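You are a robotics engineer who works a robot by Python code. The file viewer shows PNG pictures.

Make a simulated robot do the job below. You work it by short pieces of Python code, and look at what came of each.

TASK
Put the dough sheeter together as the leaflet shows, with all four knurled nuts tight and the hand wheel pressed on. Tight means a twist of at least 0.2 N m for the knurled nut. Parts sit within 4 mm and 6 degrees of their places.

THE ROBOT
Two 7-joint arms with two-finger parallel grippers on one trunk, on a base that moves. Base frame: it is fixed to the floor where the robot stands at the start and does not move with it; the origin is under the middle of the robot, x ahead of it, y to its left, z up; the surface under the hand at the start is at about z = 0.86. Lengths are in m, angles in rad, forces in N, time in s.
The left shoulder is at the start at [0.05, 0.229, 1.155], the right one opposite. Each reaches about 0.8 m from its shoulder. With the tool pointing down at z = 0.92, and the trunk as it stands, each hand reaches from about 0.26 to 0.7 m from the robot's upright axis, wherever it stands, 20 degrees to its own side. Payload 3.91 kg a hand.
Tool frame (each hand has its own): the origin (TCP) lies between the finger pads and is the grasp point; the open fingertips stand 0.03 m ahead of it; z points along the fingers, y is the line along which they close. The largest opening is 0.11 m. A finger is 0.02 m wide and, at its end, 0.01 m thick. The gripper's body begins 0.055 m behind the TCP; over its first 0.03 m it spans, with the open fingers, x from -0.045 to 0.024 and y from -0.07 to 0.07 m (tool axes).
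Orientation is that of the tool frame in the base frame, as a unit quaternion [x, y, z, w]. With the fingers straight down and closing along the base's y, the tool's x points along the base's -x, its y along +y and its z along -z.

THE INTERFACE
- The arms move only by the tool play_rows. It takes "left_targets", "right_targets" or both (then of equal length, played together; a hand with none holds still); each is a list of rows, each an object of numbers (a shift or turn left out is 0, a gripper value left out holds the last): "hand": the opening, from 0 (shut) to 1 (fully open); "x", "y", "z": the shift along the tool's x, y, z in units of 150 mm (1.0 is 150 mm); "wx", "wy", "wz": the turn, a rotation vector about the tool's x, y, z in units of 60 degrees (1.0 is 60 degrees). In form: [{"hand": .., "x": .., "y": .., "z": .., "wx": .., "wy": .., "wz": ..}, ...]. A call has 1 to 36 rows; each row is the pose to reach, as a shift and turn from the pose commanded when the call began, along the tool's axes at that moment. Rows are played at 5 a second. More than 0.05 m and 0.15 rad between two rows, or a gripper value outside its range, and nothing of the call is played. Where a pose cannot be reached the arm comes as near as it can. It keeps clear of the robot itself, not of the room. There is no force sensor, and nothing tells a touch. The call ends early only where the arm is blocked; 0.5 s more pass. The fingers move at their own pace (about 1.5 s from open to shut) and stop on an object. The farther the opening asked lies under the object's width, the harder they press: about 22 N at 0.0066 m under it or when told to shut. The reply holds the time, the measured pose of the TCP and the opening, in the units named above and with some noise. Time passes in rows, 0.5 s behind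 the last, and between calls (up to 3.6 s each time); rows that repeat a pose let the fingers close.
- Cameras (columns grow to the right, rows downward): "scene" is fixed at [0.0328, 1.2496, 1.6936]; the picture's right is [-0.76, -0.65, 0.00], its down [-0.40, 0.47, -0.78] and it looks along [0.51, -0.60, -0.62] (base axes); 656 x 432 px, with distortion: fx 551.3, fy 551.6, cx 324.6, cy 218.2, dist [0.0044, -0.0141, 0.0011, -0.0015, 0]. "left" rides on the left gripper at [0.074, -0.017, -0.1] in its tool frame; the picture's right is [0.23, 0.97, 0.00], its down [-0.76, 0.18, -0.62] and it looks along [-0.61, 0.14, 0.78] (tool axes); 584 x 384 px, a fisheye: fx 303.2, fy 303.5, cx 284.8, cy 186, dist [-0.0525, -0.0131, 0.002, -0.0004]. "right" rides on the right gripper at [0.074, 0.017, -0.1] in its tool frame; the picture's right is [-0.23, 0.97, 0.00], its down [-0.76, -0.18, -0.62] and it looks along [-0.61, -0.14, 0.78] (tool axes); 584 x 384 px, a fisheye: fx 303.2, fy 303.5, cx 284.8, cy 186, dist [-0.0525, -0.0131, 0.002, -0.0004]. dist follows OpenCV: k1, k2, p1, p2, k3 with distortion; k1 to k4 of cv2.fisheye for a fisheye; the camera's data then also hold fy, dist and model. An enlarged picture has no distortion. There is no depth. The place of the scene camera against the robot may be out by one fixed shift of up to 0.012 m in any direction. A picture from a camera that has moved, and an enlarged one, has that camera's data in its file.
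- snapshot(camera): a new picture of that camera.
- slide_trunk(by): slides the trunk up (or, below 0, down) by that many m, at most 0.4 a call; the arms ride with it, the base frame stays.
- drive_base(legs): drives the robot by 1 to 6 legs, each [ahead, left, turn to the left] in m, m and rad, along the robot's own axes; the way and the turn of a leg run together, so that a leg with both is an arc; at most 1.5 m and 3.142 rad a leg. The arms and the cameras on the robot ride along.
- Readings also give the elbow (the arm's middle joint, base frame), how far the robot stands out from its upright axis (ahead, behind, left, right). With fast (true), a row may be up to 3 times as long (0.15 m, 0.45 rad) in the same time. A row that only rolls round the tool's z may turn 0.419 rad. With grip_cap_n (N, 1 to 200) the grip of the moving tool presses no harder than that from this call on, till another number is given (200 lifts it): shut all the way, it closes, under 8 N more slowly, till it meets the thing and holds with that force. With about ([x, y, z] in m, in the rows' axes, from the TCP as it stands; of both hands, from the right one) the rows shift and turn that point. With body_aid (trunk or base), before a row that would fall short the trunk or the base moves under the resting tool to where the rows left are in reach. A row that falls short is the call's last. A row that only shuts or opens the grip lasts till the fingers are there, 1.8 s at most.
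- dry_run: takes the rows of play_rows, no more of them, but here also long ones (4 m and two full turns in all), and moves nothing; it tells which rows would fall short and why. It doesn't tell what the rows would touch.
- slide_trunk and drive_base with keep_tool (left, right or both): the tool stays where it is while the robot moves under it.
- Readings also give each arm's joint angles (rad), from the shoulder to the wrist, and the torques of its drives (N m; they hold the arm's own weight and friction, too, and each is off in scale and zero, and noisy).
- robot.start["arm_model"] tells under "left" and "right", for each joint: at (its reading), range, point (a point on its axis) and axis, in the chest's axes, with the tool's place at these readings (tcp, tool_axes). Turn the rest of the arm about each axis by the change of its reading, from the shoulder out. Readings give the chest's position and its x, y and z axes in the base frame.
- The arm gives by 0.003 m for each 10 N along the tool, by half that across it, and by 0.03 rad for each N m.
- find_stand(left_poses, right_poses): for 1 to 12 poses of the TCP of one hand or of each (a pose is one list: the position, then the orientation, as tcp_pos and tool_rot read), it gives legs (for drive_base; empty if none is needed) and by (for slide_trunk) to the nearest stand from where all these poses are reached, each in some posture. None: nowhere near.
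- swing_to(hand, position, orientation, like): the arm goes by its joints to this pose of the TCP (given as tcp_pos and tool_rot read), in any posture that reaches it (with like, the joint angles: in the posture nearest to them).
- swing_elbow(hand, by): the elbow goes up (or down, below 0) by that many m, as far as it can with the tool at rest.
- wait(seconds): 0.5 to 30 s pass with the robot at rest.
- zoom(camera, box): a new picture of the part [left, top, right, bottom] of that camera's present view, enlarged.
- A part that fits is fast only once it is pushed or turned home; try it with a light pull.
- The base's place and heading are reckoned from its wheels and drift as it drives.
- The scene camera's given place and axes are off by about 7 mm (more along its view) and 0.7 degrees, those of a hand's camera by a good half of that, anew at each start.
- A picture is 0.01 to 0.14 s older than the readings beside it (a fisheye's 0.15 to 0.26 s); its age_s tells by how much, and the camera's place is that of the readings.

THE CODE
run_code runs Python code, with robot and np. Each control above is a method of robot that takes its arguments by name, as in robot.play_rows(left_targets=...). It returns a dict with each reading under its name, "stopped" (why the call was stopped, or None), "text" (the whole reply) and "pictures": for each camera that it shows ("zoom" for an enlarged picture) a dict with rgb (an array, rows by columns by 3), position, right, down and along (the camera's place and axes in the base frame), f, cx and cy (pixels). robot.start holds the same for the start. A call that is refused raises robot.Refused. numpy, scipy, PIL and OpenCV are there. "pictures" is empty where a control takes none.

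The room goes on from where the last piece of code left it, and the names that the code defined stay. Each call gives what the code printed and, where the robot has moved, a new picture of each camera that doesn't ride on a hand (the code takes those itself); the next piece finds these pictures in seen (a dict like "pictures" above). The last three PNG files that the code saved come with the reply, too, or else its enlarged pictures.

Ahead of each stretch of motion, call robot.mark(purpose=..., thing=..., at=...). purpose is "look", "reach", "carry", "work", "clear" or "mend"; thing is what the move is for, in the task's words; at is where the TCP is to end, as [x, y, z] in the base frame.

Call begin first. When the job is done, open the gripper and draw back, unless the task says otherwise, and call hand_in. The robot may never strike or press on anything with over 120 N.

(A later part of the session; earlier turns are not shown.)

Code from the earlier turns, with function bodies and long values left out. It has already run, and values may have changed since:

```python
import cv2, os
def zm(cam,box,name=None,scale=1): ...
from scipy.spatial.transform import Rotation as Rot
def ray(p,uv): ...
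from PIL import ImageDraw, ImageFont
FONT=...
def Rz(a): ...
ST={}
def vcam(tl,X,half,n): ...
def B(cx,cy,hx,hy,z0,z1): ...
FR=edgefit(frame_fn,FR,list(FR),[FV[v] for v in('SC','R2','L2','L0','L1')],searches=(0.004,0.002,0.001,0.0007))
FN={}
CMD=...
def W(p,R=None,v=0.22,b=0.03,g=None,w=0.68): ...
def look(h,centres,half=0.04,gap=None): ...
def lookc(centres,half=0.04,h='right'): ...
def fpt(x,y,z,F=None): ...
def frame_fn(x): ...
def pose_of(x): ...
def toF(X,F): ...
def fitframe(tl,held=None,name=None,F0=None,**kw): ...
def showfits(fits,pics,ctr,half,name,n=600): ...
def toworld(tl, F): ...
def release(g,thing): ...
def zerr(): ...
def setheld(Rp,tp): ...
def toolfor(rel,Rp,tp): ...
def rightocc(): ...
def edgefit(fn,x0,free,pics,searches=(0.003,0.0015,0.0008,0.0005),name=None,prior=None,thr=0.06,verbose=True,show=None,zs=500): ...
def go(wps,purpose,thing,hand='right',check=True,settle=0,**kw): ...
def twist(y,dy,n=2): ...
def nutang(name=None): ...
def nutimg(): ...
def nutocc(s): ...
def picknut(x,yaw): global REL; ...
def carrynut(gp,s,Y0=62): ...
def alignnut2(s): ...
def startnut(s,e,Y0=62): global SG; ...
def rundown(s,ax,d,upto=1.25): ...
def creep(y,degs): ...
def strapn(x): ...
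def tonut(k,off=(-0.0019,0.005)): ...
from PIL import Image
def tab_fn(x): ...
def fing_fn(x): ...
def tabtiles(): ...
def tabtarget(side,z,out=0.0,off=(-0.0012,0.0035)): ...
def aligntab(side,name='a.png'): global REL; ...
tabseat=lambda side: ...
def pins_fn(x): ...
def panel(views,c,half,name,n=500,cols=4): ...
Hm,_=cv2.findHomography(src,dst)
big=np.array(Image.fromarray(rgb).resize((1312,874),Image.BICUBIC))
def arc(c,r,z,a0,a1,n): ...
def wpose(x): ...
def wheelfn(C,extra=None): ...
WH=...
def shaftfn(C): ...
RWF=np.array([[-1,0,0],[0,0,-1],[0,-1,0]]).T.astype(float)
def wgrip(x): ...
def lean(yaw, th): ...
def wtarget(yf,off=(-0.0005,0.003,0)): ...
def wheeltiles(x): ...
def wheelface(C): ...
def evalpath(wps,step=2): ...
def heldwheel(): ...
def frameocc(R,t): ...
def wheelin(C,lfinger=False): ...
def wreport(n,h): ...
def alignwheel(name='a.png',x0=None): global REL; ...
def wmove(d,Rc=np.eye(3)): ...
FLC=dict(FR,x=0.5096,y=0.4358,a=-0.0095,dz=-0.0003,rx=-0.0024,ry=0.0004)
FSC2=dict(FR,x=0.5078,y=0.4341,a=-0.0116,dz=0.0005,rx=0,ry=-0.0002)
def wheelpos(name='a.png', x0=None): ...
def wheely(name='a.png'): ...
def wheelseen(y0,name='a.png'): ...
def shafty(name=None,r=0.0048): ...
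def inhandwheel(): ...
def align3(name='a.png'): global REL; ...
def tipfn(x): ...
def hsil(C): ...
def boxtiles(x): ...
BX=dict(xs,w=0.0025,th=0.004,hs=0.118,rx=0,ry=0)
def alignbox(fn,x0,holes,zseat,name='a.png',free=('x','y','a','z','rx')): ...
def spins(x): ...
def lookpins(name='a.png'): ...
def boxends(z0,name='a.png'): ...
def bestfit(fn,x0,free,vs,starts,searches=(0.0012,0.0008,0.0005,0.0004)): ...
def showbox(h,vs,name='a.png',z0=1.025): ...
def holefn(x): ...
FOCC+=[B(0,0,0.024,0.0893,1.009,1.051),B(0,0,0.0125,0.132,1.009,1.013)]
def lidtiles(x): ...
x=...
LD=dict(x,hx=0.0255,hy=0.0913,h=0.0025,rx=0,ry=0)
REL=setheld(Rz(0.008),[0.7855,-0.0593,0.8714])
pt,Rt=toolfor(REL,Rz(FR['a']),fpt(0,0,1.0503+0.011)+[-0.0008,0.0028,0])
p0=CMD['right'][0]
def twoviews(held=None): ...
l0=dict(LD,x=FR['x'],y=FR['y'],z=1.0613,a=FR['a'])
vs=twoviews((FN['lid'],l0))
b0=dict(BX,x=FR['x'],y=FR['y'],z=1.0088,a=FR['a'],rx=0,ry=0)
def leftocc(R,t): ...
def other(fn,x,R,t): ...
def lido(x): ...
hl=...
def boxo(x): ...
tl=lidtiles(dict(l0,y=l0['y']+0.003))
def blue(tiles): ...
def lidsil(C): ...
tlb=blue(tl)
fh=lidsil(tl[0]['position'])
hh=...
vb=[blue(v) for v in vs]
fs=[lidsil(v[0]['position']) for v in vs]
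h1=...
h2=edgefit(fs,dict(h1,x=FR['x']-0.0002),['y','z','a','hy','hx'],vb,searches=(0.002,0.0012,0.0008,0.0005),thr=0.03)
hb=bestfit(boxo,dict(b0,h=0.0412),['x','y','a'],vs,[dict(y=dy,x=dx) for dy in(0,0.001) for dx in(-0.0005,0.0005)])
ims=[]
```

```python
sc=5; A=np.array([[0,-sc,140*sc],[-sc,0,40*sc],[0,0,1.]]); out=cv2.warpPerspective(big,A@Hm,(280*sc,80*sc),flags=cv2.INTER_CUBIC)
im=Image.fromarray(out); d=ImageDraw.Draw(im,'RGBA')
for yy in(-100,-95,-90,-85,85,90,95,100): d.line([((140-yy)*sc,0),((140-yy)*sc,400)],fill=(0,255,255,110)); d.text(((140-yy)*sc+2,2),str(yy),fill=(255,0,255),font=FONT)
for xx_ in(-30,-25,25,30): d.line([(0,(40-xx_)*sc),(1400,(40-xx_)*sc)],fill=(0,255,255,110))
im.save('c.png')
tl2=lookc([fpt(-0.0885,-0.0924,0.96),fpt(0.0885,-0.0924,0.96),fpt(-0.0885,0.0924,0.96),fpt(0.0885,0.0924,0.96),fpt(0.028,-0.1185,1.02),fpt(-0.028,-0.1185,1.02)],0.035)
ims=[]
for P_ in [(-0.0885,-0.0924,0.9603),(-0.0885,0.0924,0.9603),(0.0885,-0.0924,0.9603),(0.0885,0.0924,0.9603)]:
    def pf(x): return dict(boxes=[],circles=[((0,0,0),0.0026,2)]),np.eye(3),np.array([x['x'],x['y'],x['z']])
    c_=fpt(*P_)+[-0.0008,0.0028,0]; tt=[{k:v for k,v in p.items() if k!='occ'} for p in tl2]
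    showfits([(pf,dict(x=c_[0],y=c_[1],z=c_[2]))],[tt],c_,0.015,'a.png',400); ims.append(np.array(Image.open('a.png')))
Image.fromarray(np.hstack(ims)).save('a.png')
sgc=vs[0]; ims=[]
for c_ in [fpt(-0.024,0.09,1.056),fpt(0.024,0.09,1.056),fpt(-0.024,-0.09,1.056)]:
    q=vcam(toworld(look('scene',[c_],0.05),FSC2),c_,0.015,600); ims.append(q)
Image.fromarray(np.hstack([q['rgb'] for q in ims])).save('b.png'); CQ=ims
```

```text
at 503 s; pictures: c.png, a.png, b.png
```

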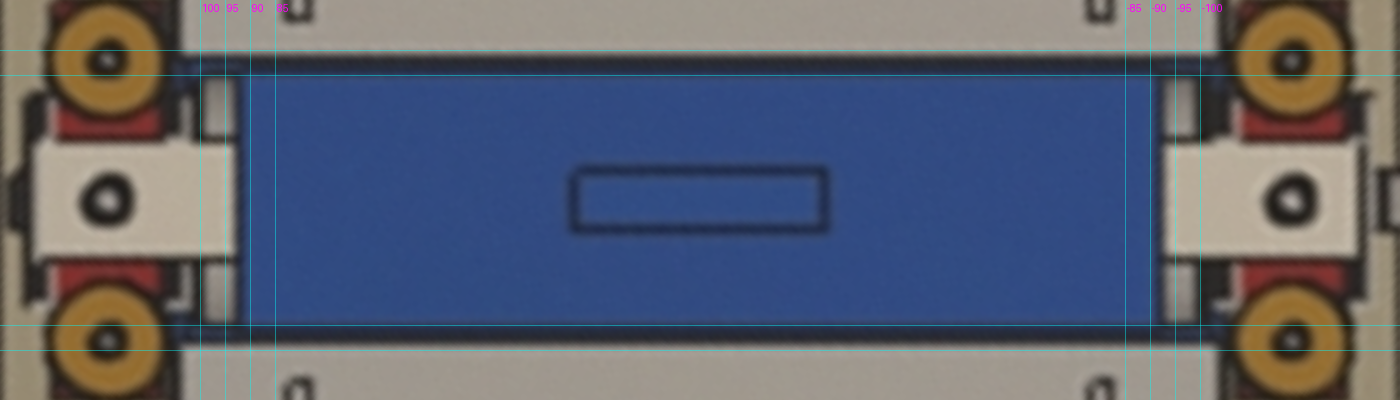

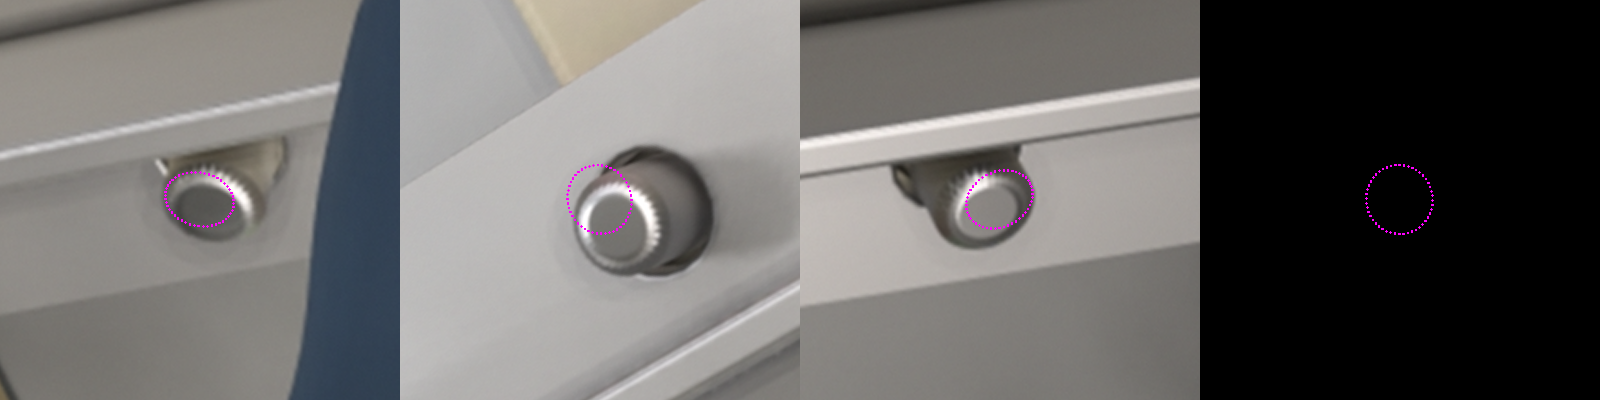

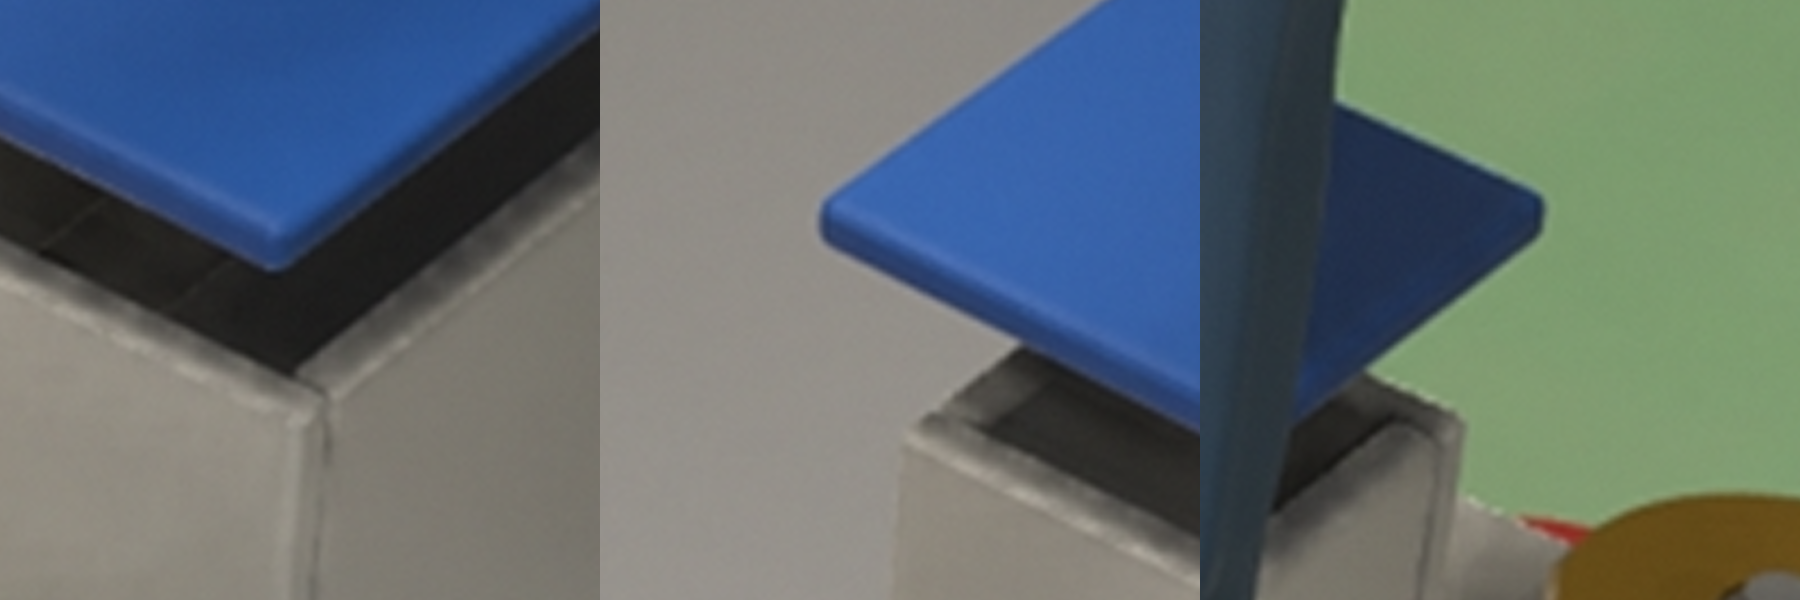

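```python
def corner(q,uv,xf):
    d=ray(q,np.array(uv,float)); d=np.ravel(d); C=toF(q['position'],FR); dd=Rz(FR['a']).T@d; return C+dd*(xf-C[0])/dd[0]
x0_=-0.0004
L=[corner(CQ[0],(275,272),x0_-0.0257),corner(CQ[1],(216,243),x0_+0.0257),corner(CQ[2],(346,238),x0_-0.0257)]
Bx=[corner(CQ[0],(305,422),x0_-0.0237),corner(CQ[1],(300,438),x0_+0.0237),corner(CQ[2],(270,425),x0_-0.0237)]
print(np.round(np.array(L)*1e3,1)); print(np.round(np.array(Bx)*1e3,1))
print('centres y mm: lid %.1f box %.1f'%((L[0][1]+L[2][1])/2*1e3,(Bx[0][1]+Bx[2][1])/2*1e3),'gap z',np.round((np.array(L)-np.array(Bx))[:,2]*1e3,1))
def pins3(x): return dict(boxes=[],circles=[((a*0.0885,b*0.0924,0.9603),0.0022,2) for a,b in((-1,-1),(1,-1),(-1,1))]),Rz(x['a']),np.array([x['x'],x['y'],x['z']])
k=edgefit(pins3,dict(x=FR['x']-0.0006,y=FR['y']+0.0013,z=-0.0012,a=FR['a']),['x','y','z','a'],[tt],searches=(0.0008,0.0005,0.0003),thr=0.02,name='a.png')
print('lid minus frame, hand camera: x %.1f y %.1f'%((hh['x']-k['x'])*1e3,(hh['y']+0.0913-0.092-k['y'])*1e3),'yaw',hh['a']-k['a'])
showfits([(fh,hh)],[tl],fpt(0,0.08,1.063),0.035,'a.png',600)
```

```text
[[ -26.1   95.8 1062. ]
 [  25.3   95.7 1061.9]
 [ -26.1  -89.9 1060.7]]
[[ -24.1   88.6 1047.5]
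 [  23.3   90.1 1047.8]
 [ -24.1  -88.7 1049.1]]
centres y mm: lid 2.9 box -0.1 gap z [14.5 14.1 11.6]
{'x': 0.5077, 'y': 0.4354, 'z': -0.0003, 'a': -0.0114} n 95 med mm 0.06
lid minus frame, hand camera: x -0.3 y 0.9 yaw -0.0016089410322832533
at 503 s; pictures: a.png
```

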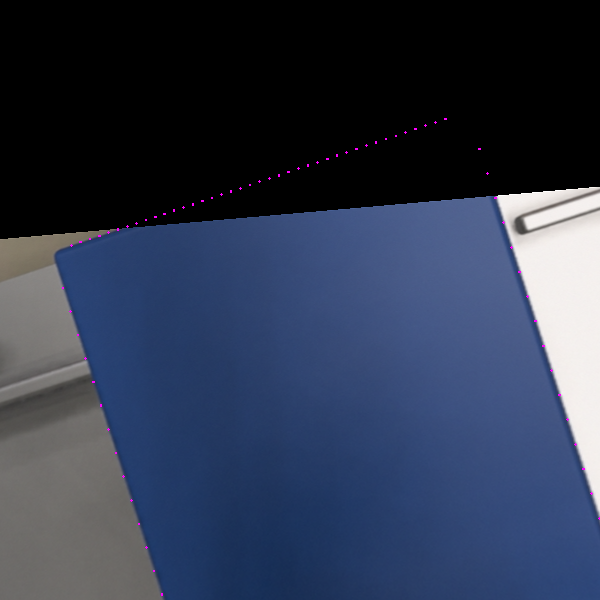

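```python
p0,R0_,_=CMD['right']; top=p0+[-0.0005,-0.0011,0]; Rn=Rz(0.0045)@R0_
go([W(top+[0,0,-0.003],Rn,v=0.015,b=0.001),W(top+[0,0,-0.0098],v=0.014)],'carry','lid')
print('zerr',zerr())
def corners(name='a.png',z=1.052):
    ims=[vcam(toworld(look('scene',[c_],0.05),FSC2),c_,0.015,500) for c_ in [fpt(-0.024,0.09,z),fpt(0.024,0.09,z),fpt(-0.024,-0.09,z)]]
    c_=fpt(-0.024,-0.09,z); ims.append(vcam(toworld(look('left',[c_],0.04),FLC),c_,0.02,500))
    Image.fromarray(np.hstack([q['rgb'] for q in ims])).save(name); return ims
CQ=corners()
```

```text
t 504.3 tcp [0.5075 0.4391 1.088 ] err mm [ 0.6  1.  -0.6] mrad [ 1.4 -4.2 -4.6] gap 0.0115 q [1.532, 0.138, -1.482, 1.593, -1.607, 1.655, 0.188] tau [14.1, -0.05, 5.91, 0.44, 0.18, -0.14, -0.08] cz 1.2641 stopped None
zerr -0.0005999999999997119
at 504 s; pictures: scene, a.png
```

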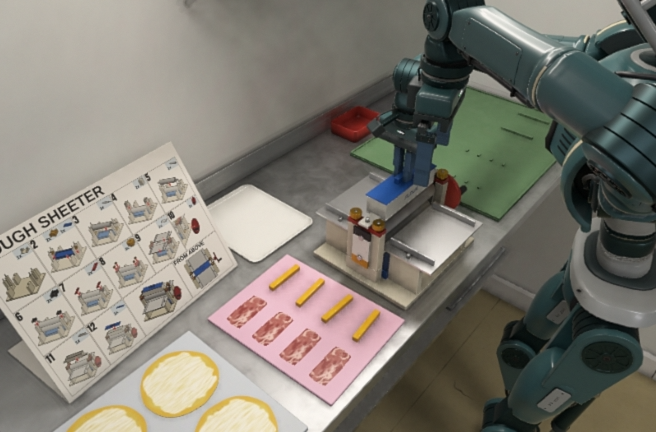

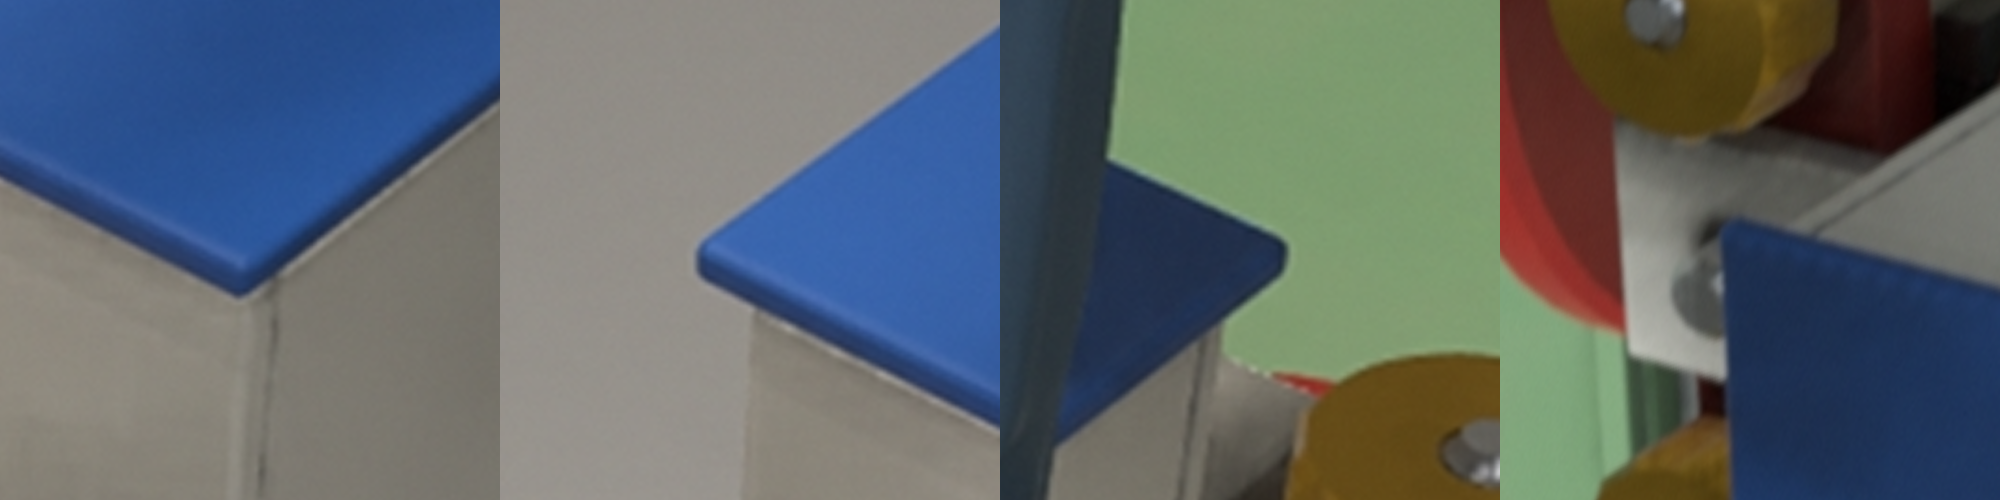

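```python
p0,R0_,_=CMD['right']
go([W(p0+[0,0,-0.0018],v=0.01)],'carry','lid')
release(0.030,'lid')
CQ=corners()
```

```text
t 504.9 tcp [0.5062 0.4395 1.0868] err mm [-0.7  1.4  0. ] mrad [ 1.4 -4.2 -4.6] gap 0.0115 q [1.532, 0.136, -1.484, 1.592, -1.609, 1.653, 0.188] tau [14.03, 0.25, 5.67, 0.23, 0.28, -0.02, -0.14] cz 1.2641 stopped None
t 505.4 tcp [0.5061 0.4394 1.0867] err mm [-0.8  1.3 -0.1] mrad [ 1.4 -1.4 -4.6] gap 0.0306 q [1.532, 0.136, -1.484, 1.592, -1.609, 1.653, 0.188] tau [13.94, 0.44, 5.75, 0.56, 0.18, -0.1, -0.07] cz 1.2641 stopped None
at 505 s; pictures: scene, a.png
```

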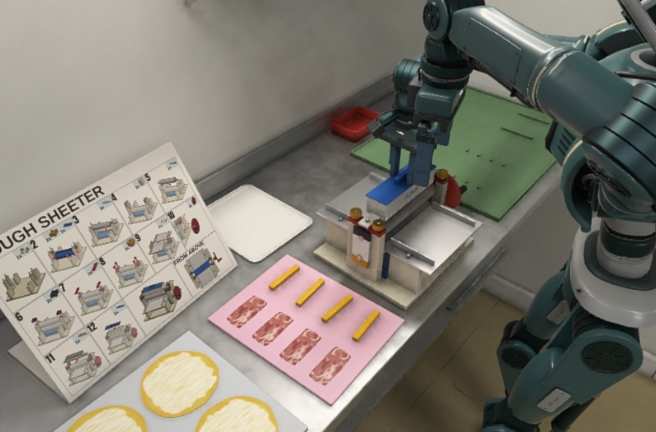

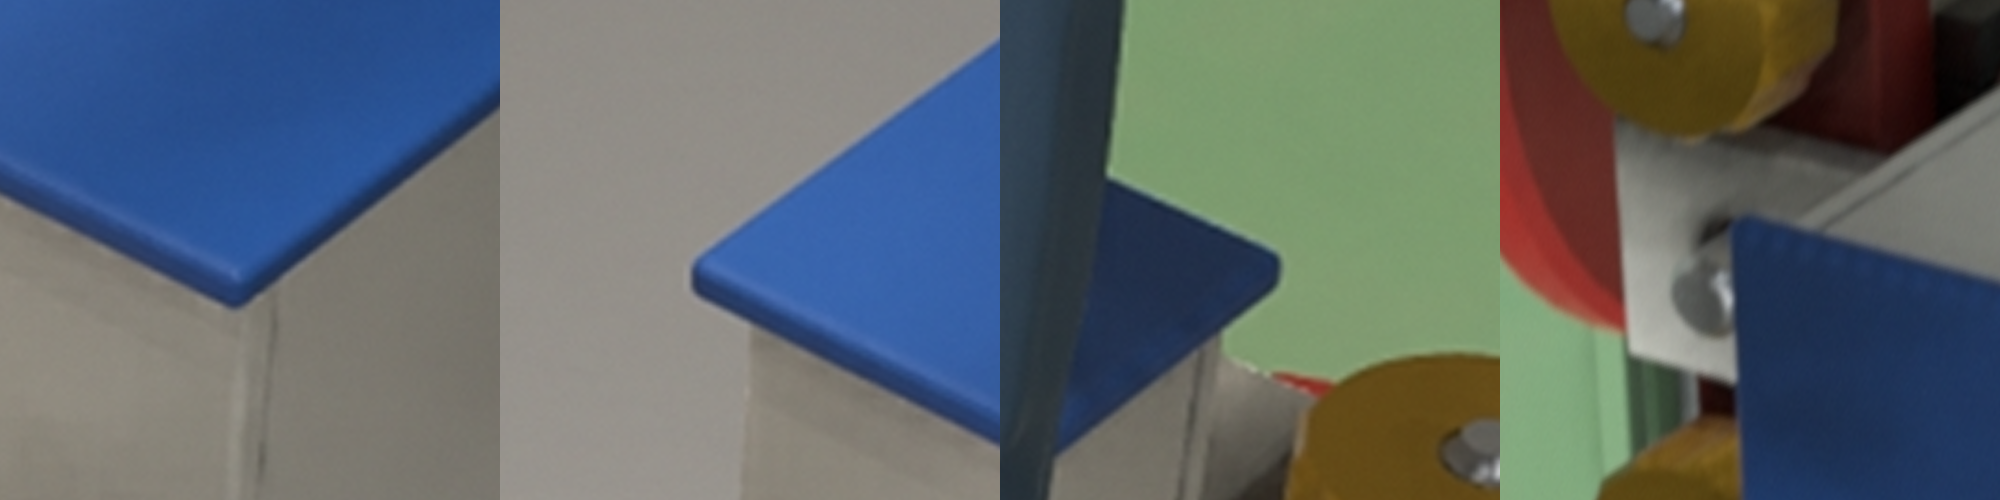

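```python
p0,R0_,_=CMD['right']
go([W([p0[0],p0[1],1.16],v=0.15,b=0.03),W([0.535,0.235,1.21],v=0.2,g=0.07)],'clear','lid')
tl=lookc([fpt(0,-0.16,0.94)],0.1)
showfits([[]],[tl],fpt(0,-0.165,0.94),0.075,'a.png',800)
zm('scene',[300,150,490,320],'b.png',2)
zm('left',[0,0,584,384],'c.png',2)
```

```text
t 508.0 tcp [0.5341 0.2377 1.21  ] err mm [-0.9  2.7  0. ] mrad [-1.4 -4.2 -4.6] gap 0.0725 q [1.81, 0.766, -1.391, 1.991, -1.267, 1.81, 0.014] tau [11.07, -0.66, 4.94, -1.29, 0.17, -0.09, -0.05] cz 1.2642 stopped None
at 508 s; pictures: scene, a.png, b.png, c.png
```

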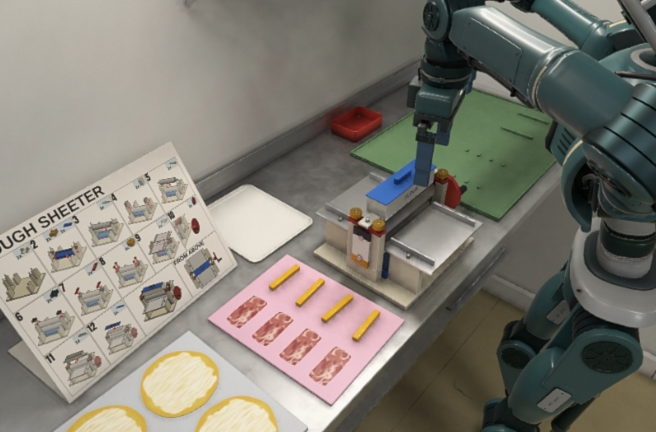

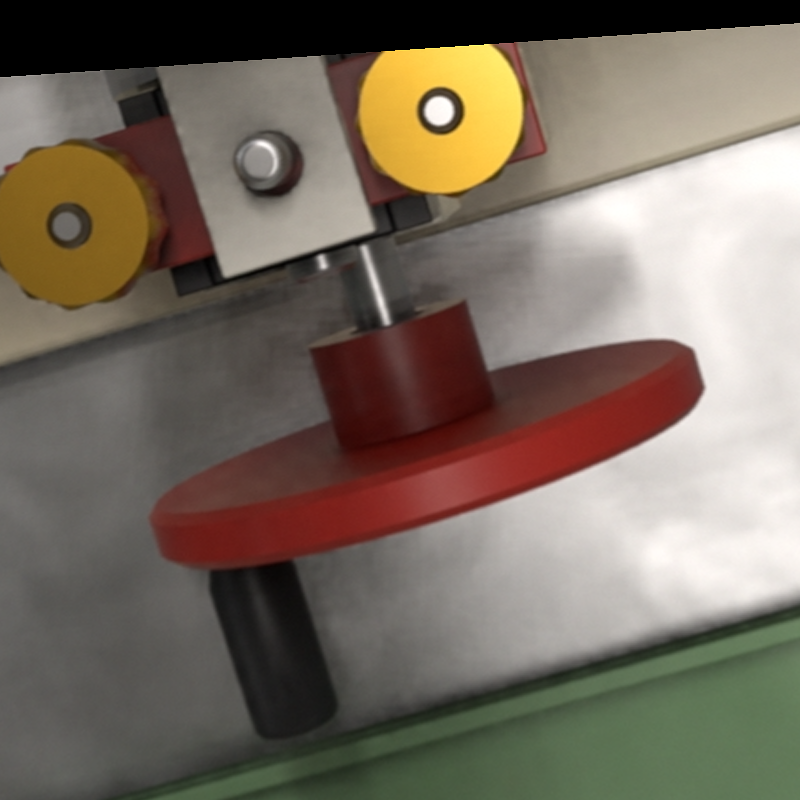

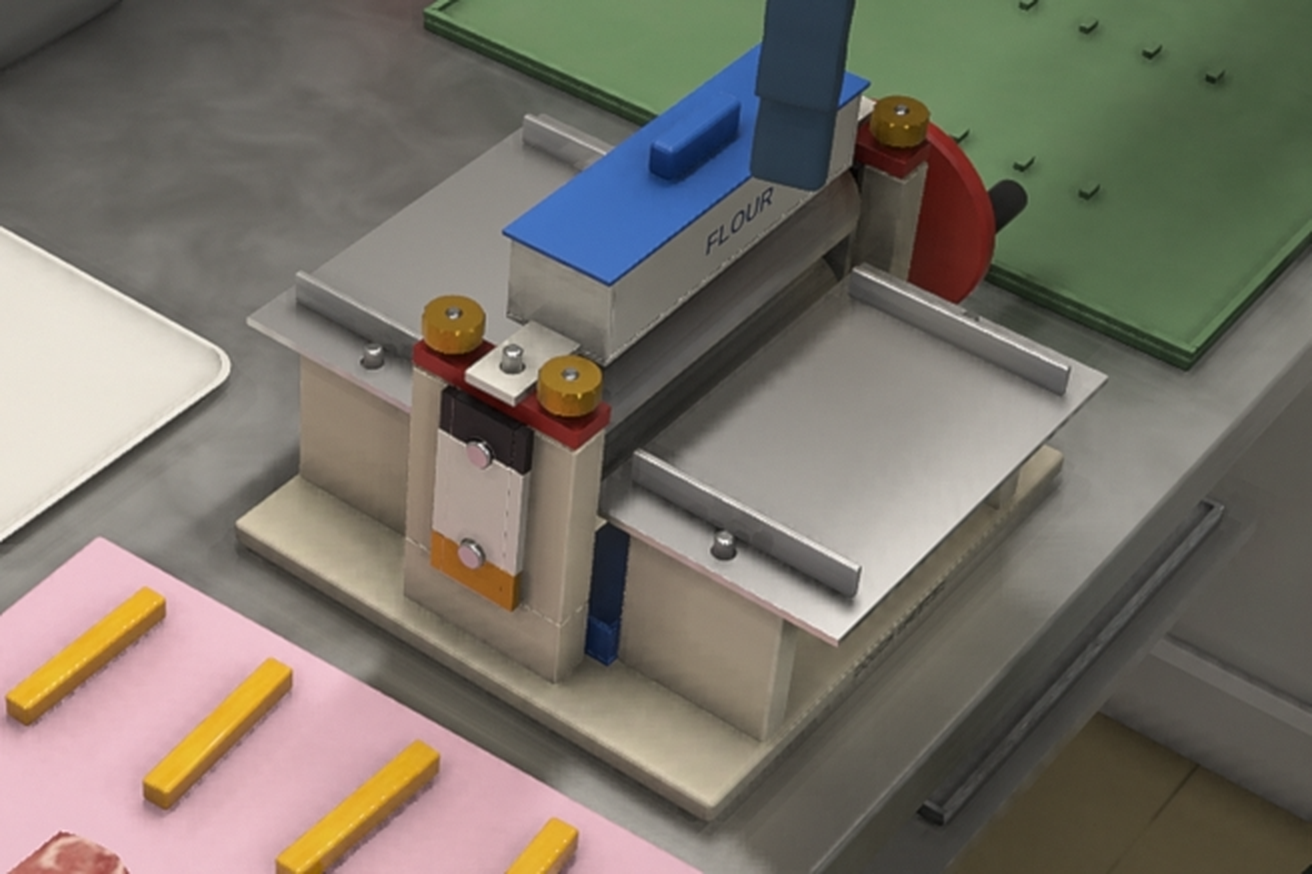

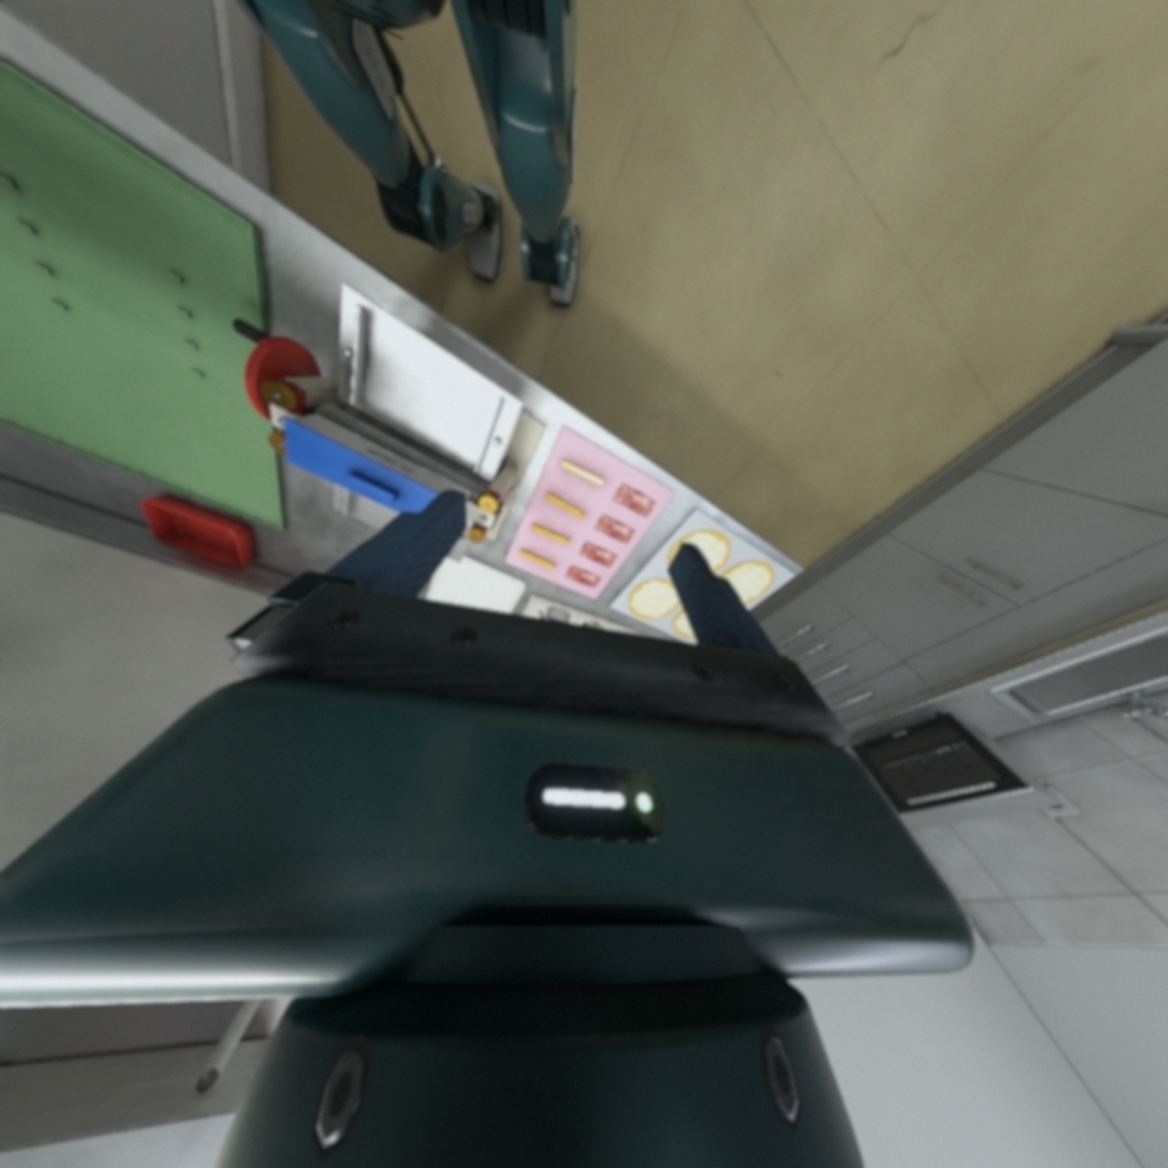

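```python
tl=lookc([fpt(0.03,-0.175,0.93),fpt(-0.03,-0.185,0.93),fpt(0.028,-0.12,1.02),fpt(-0.028,-0.12,1.02),fpt(0.09,-0.14,0.87),fpt(-0.09,-0.14,0.87)],0.05)
F=fitframe(tl,F0=dict(FR,x=FR['x']-0.001,y=FR['y']+0.002)); tw=toworld(tl,F); c=fpt(0,-0.1525,0.9262); f=wheelin(tw[0]['position'])
x0=dict(WH,x=c[0],y=c[1],z=c[2],a=0,R0=Rz(FR['a'])@RWF,rx=0,ry=0,rz=0)
k=edgefit(f,x0,['x','y','rz'],[tw],searches=(0.0015,0.001,0.0006),thr=0.02); wreport('wheel',k)
showfits([(f,x0),(frame_fn,FR),(hsil(tw[0]['position']),x0)],[tw],fpt(0,-0.17,0.94),0.07,'a.png',900); shafty()
```

```text
{'x': 0.5081, 'y': 0.4343, 'a': -0.0127, 'dz': -0.0002, 'rx': -0.0006, 'ry': -0.0} n 212 med mm 0.07
{'x': 0.5068, 'y': 0.2818, 'rz': 0.0028} n 191 med mm 0.06
wheel hub face in frame mm [   0.4 -152.1    0. ] axis tilt mrad (x,z) [-2.8 -0. ]
left shaft end y 138.2 (nominal 136.6) dx 0.2 score 0.93
at 508 s; pictures: a.png
```

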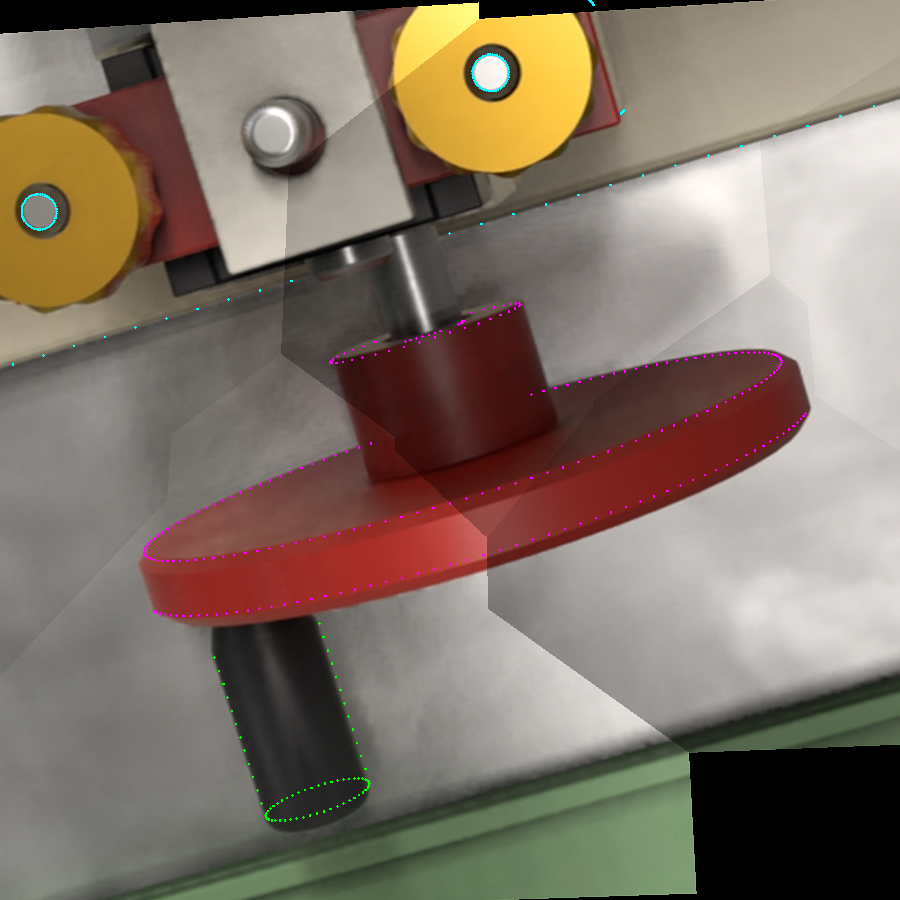

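Request:
hand_in()

```text
Handed in.
```

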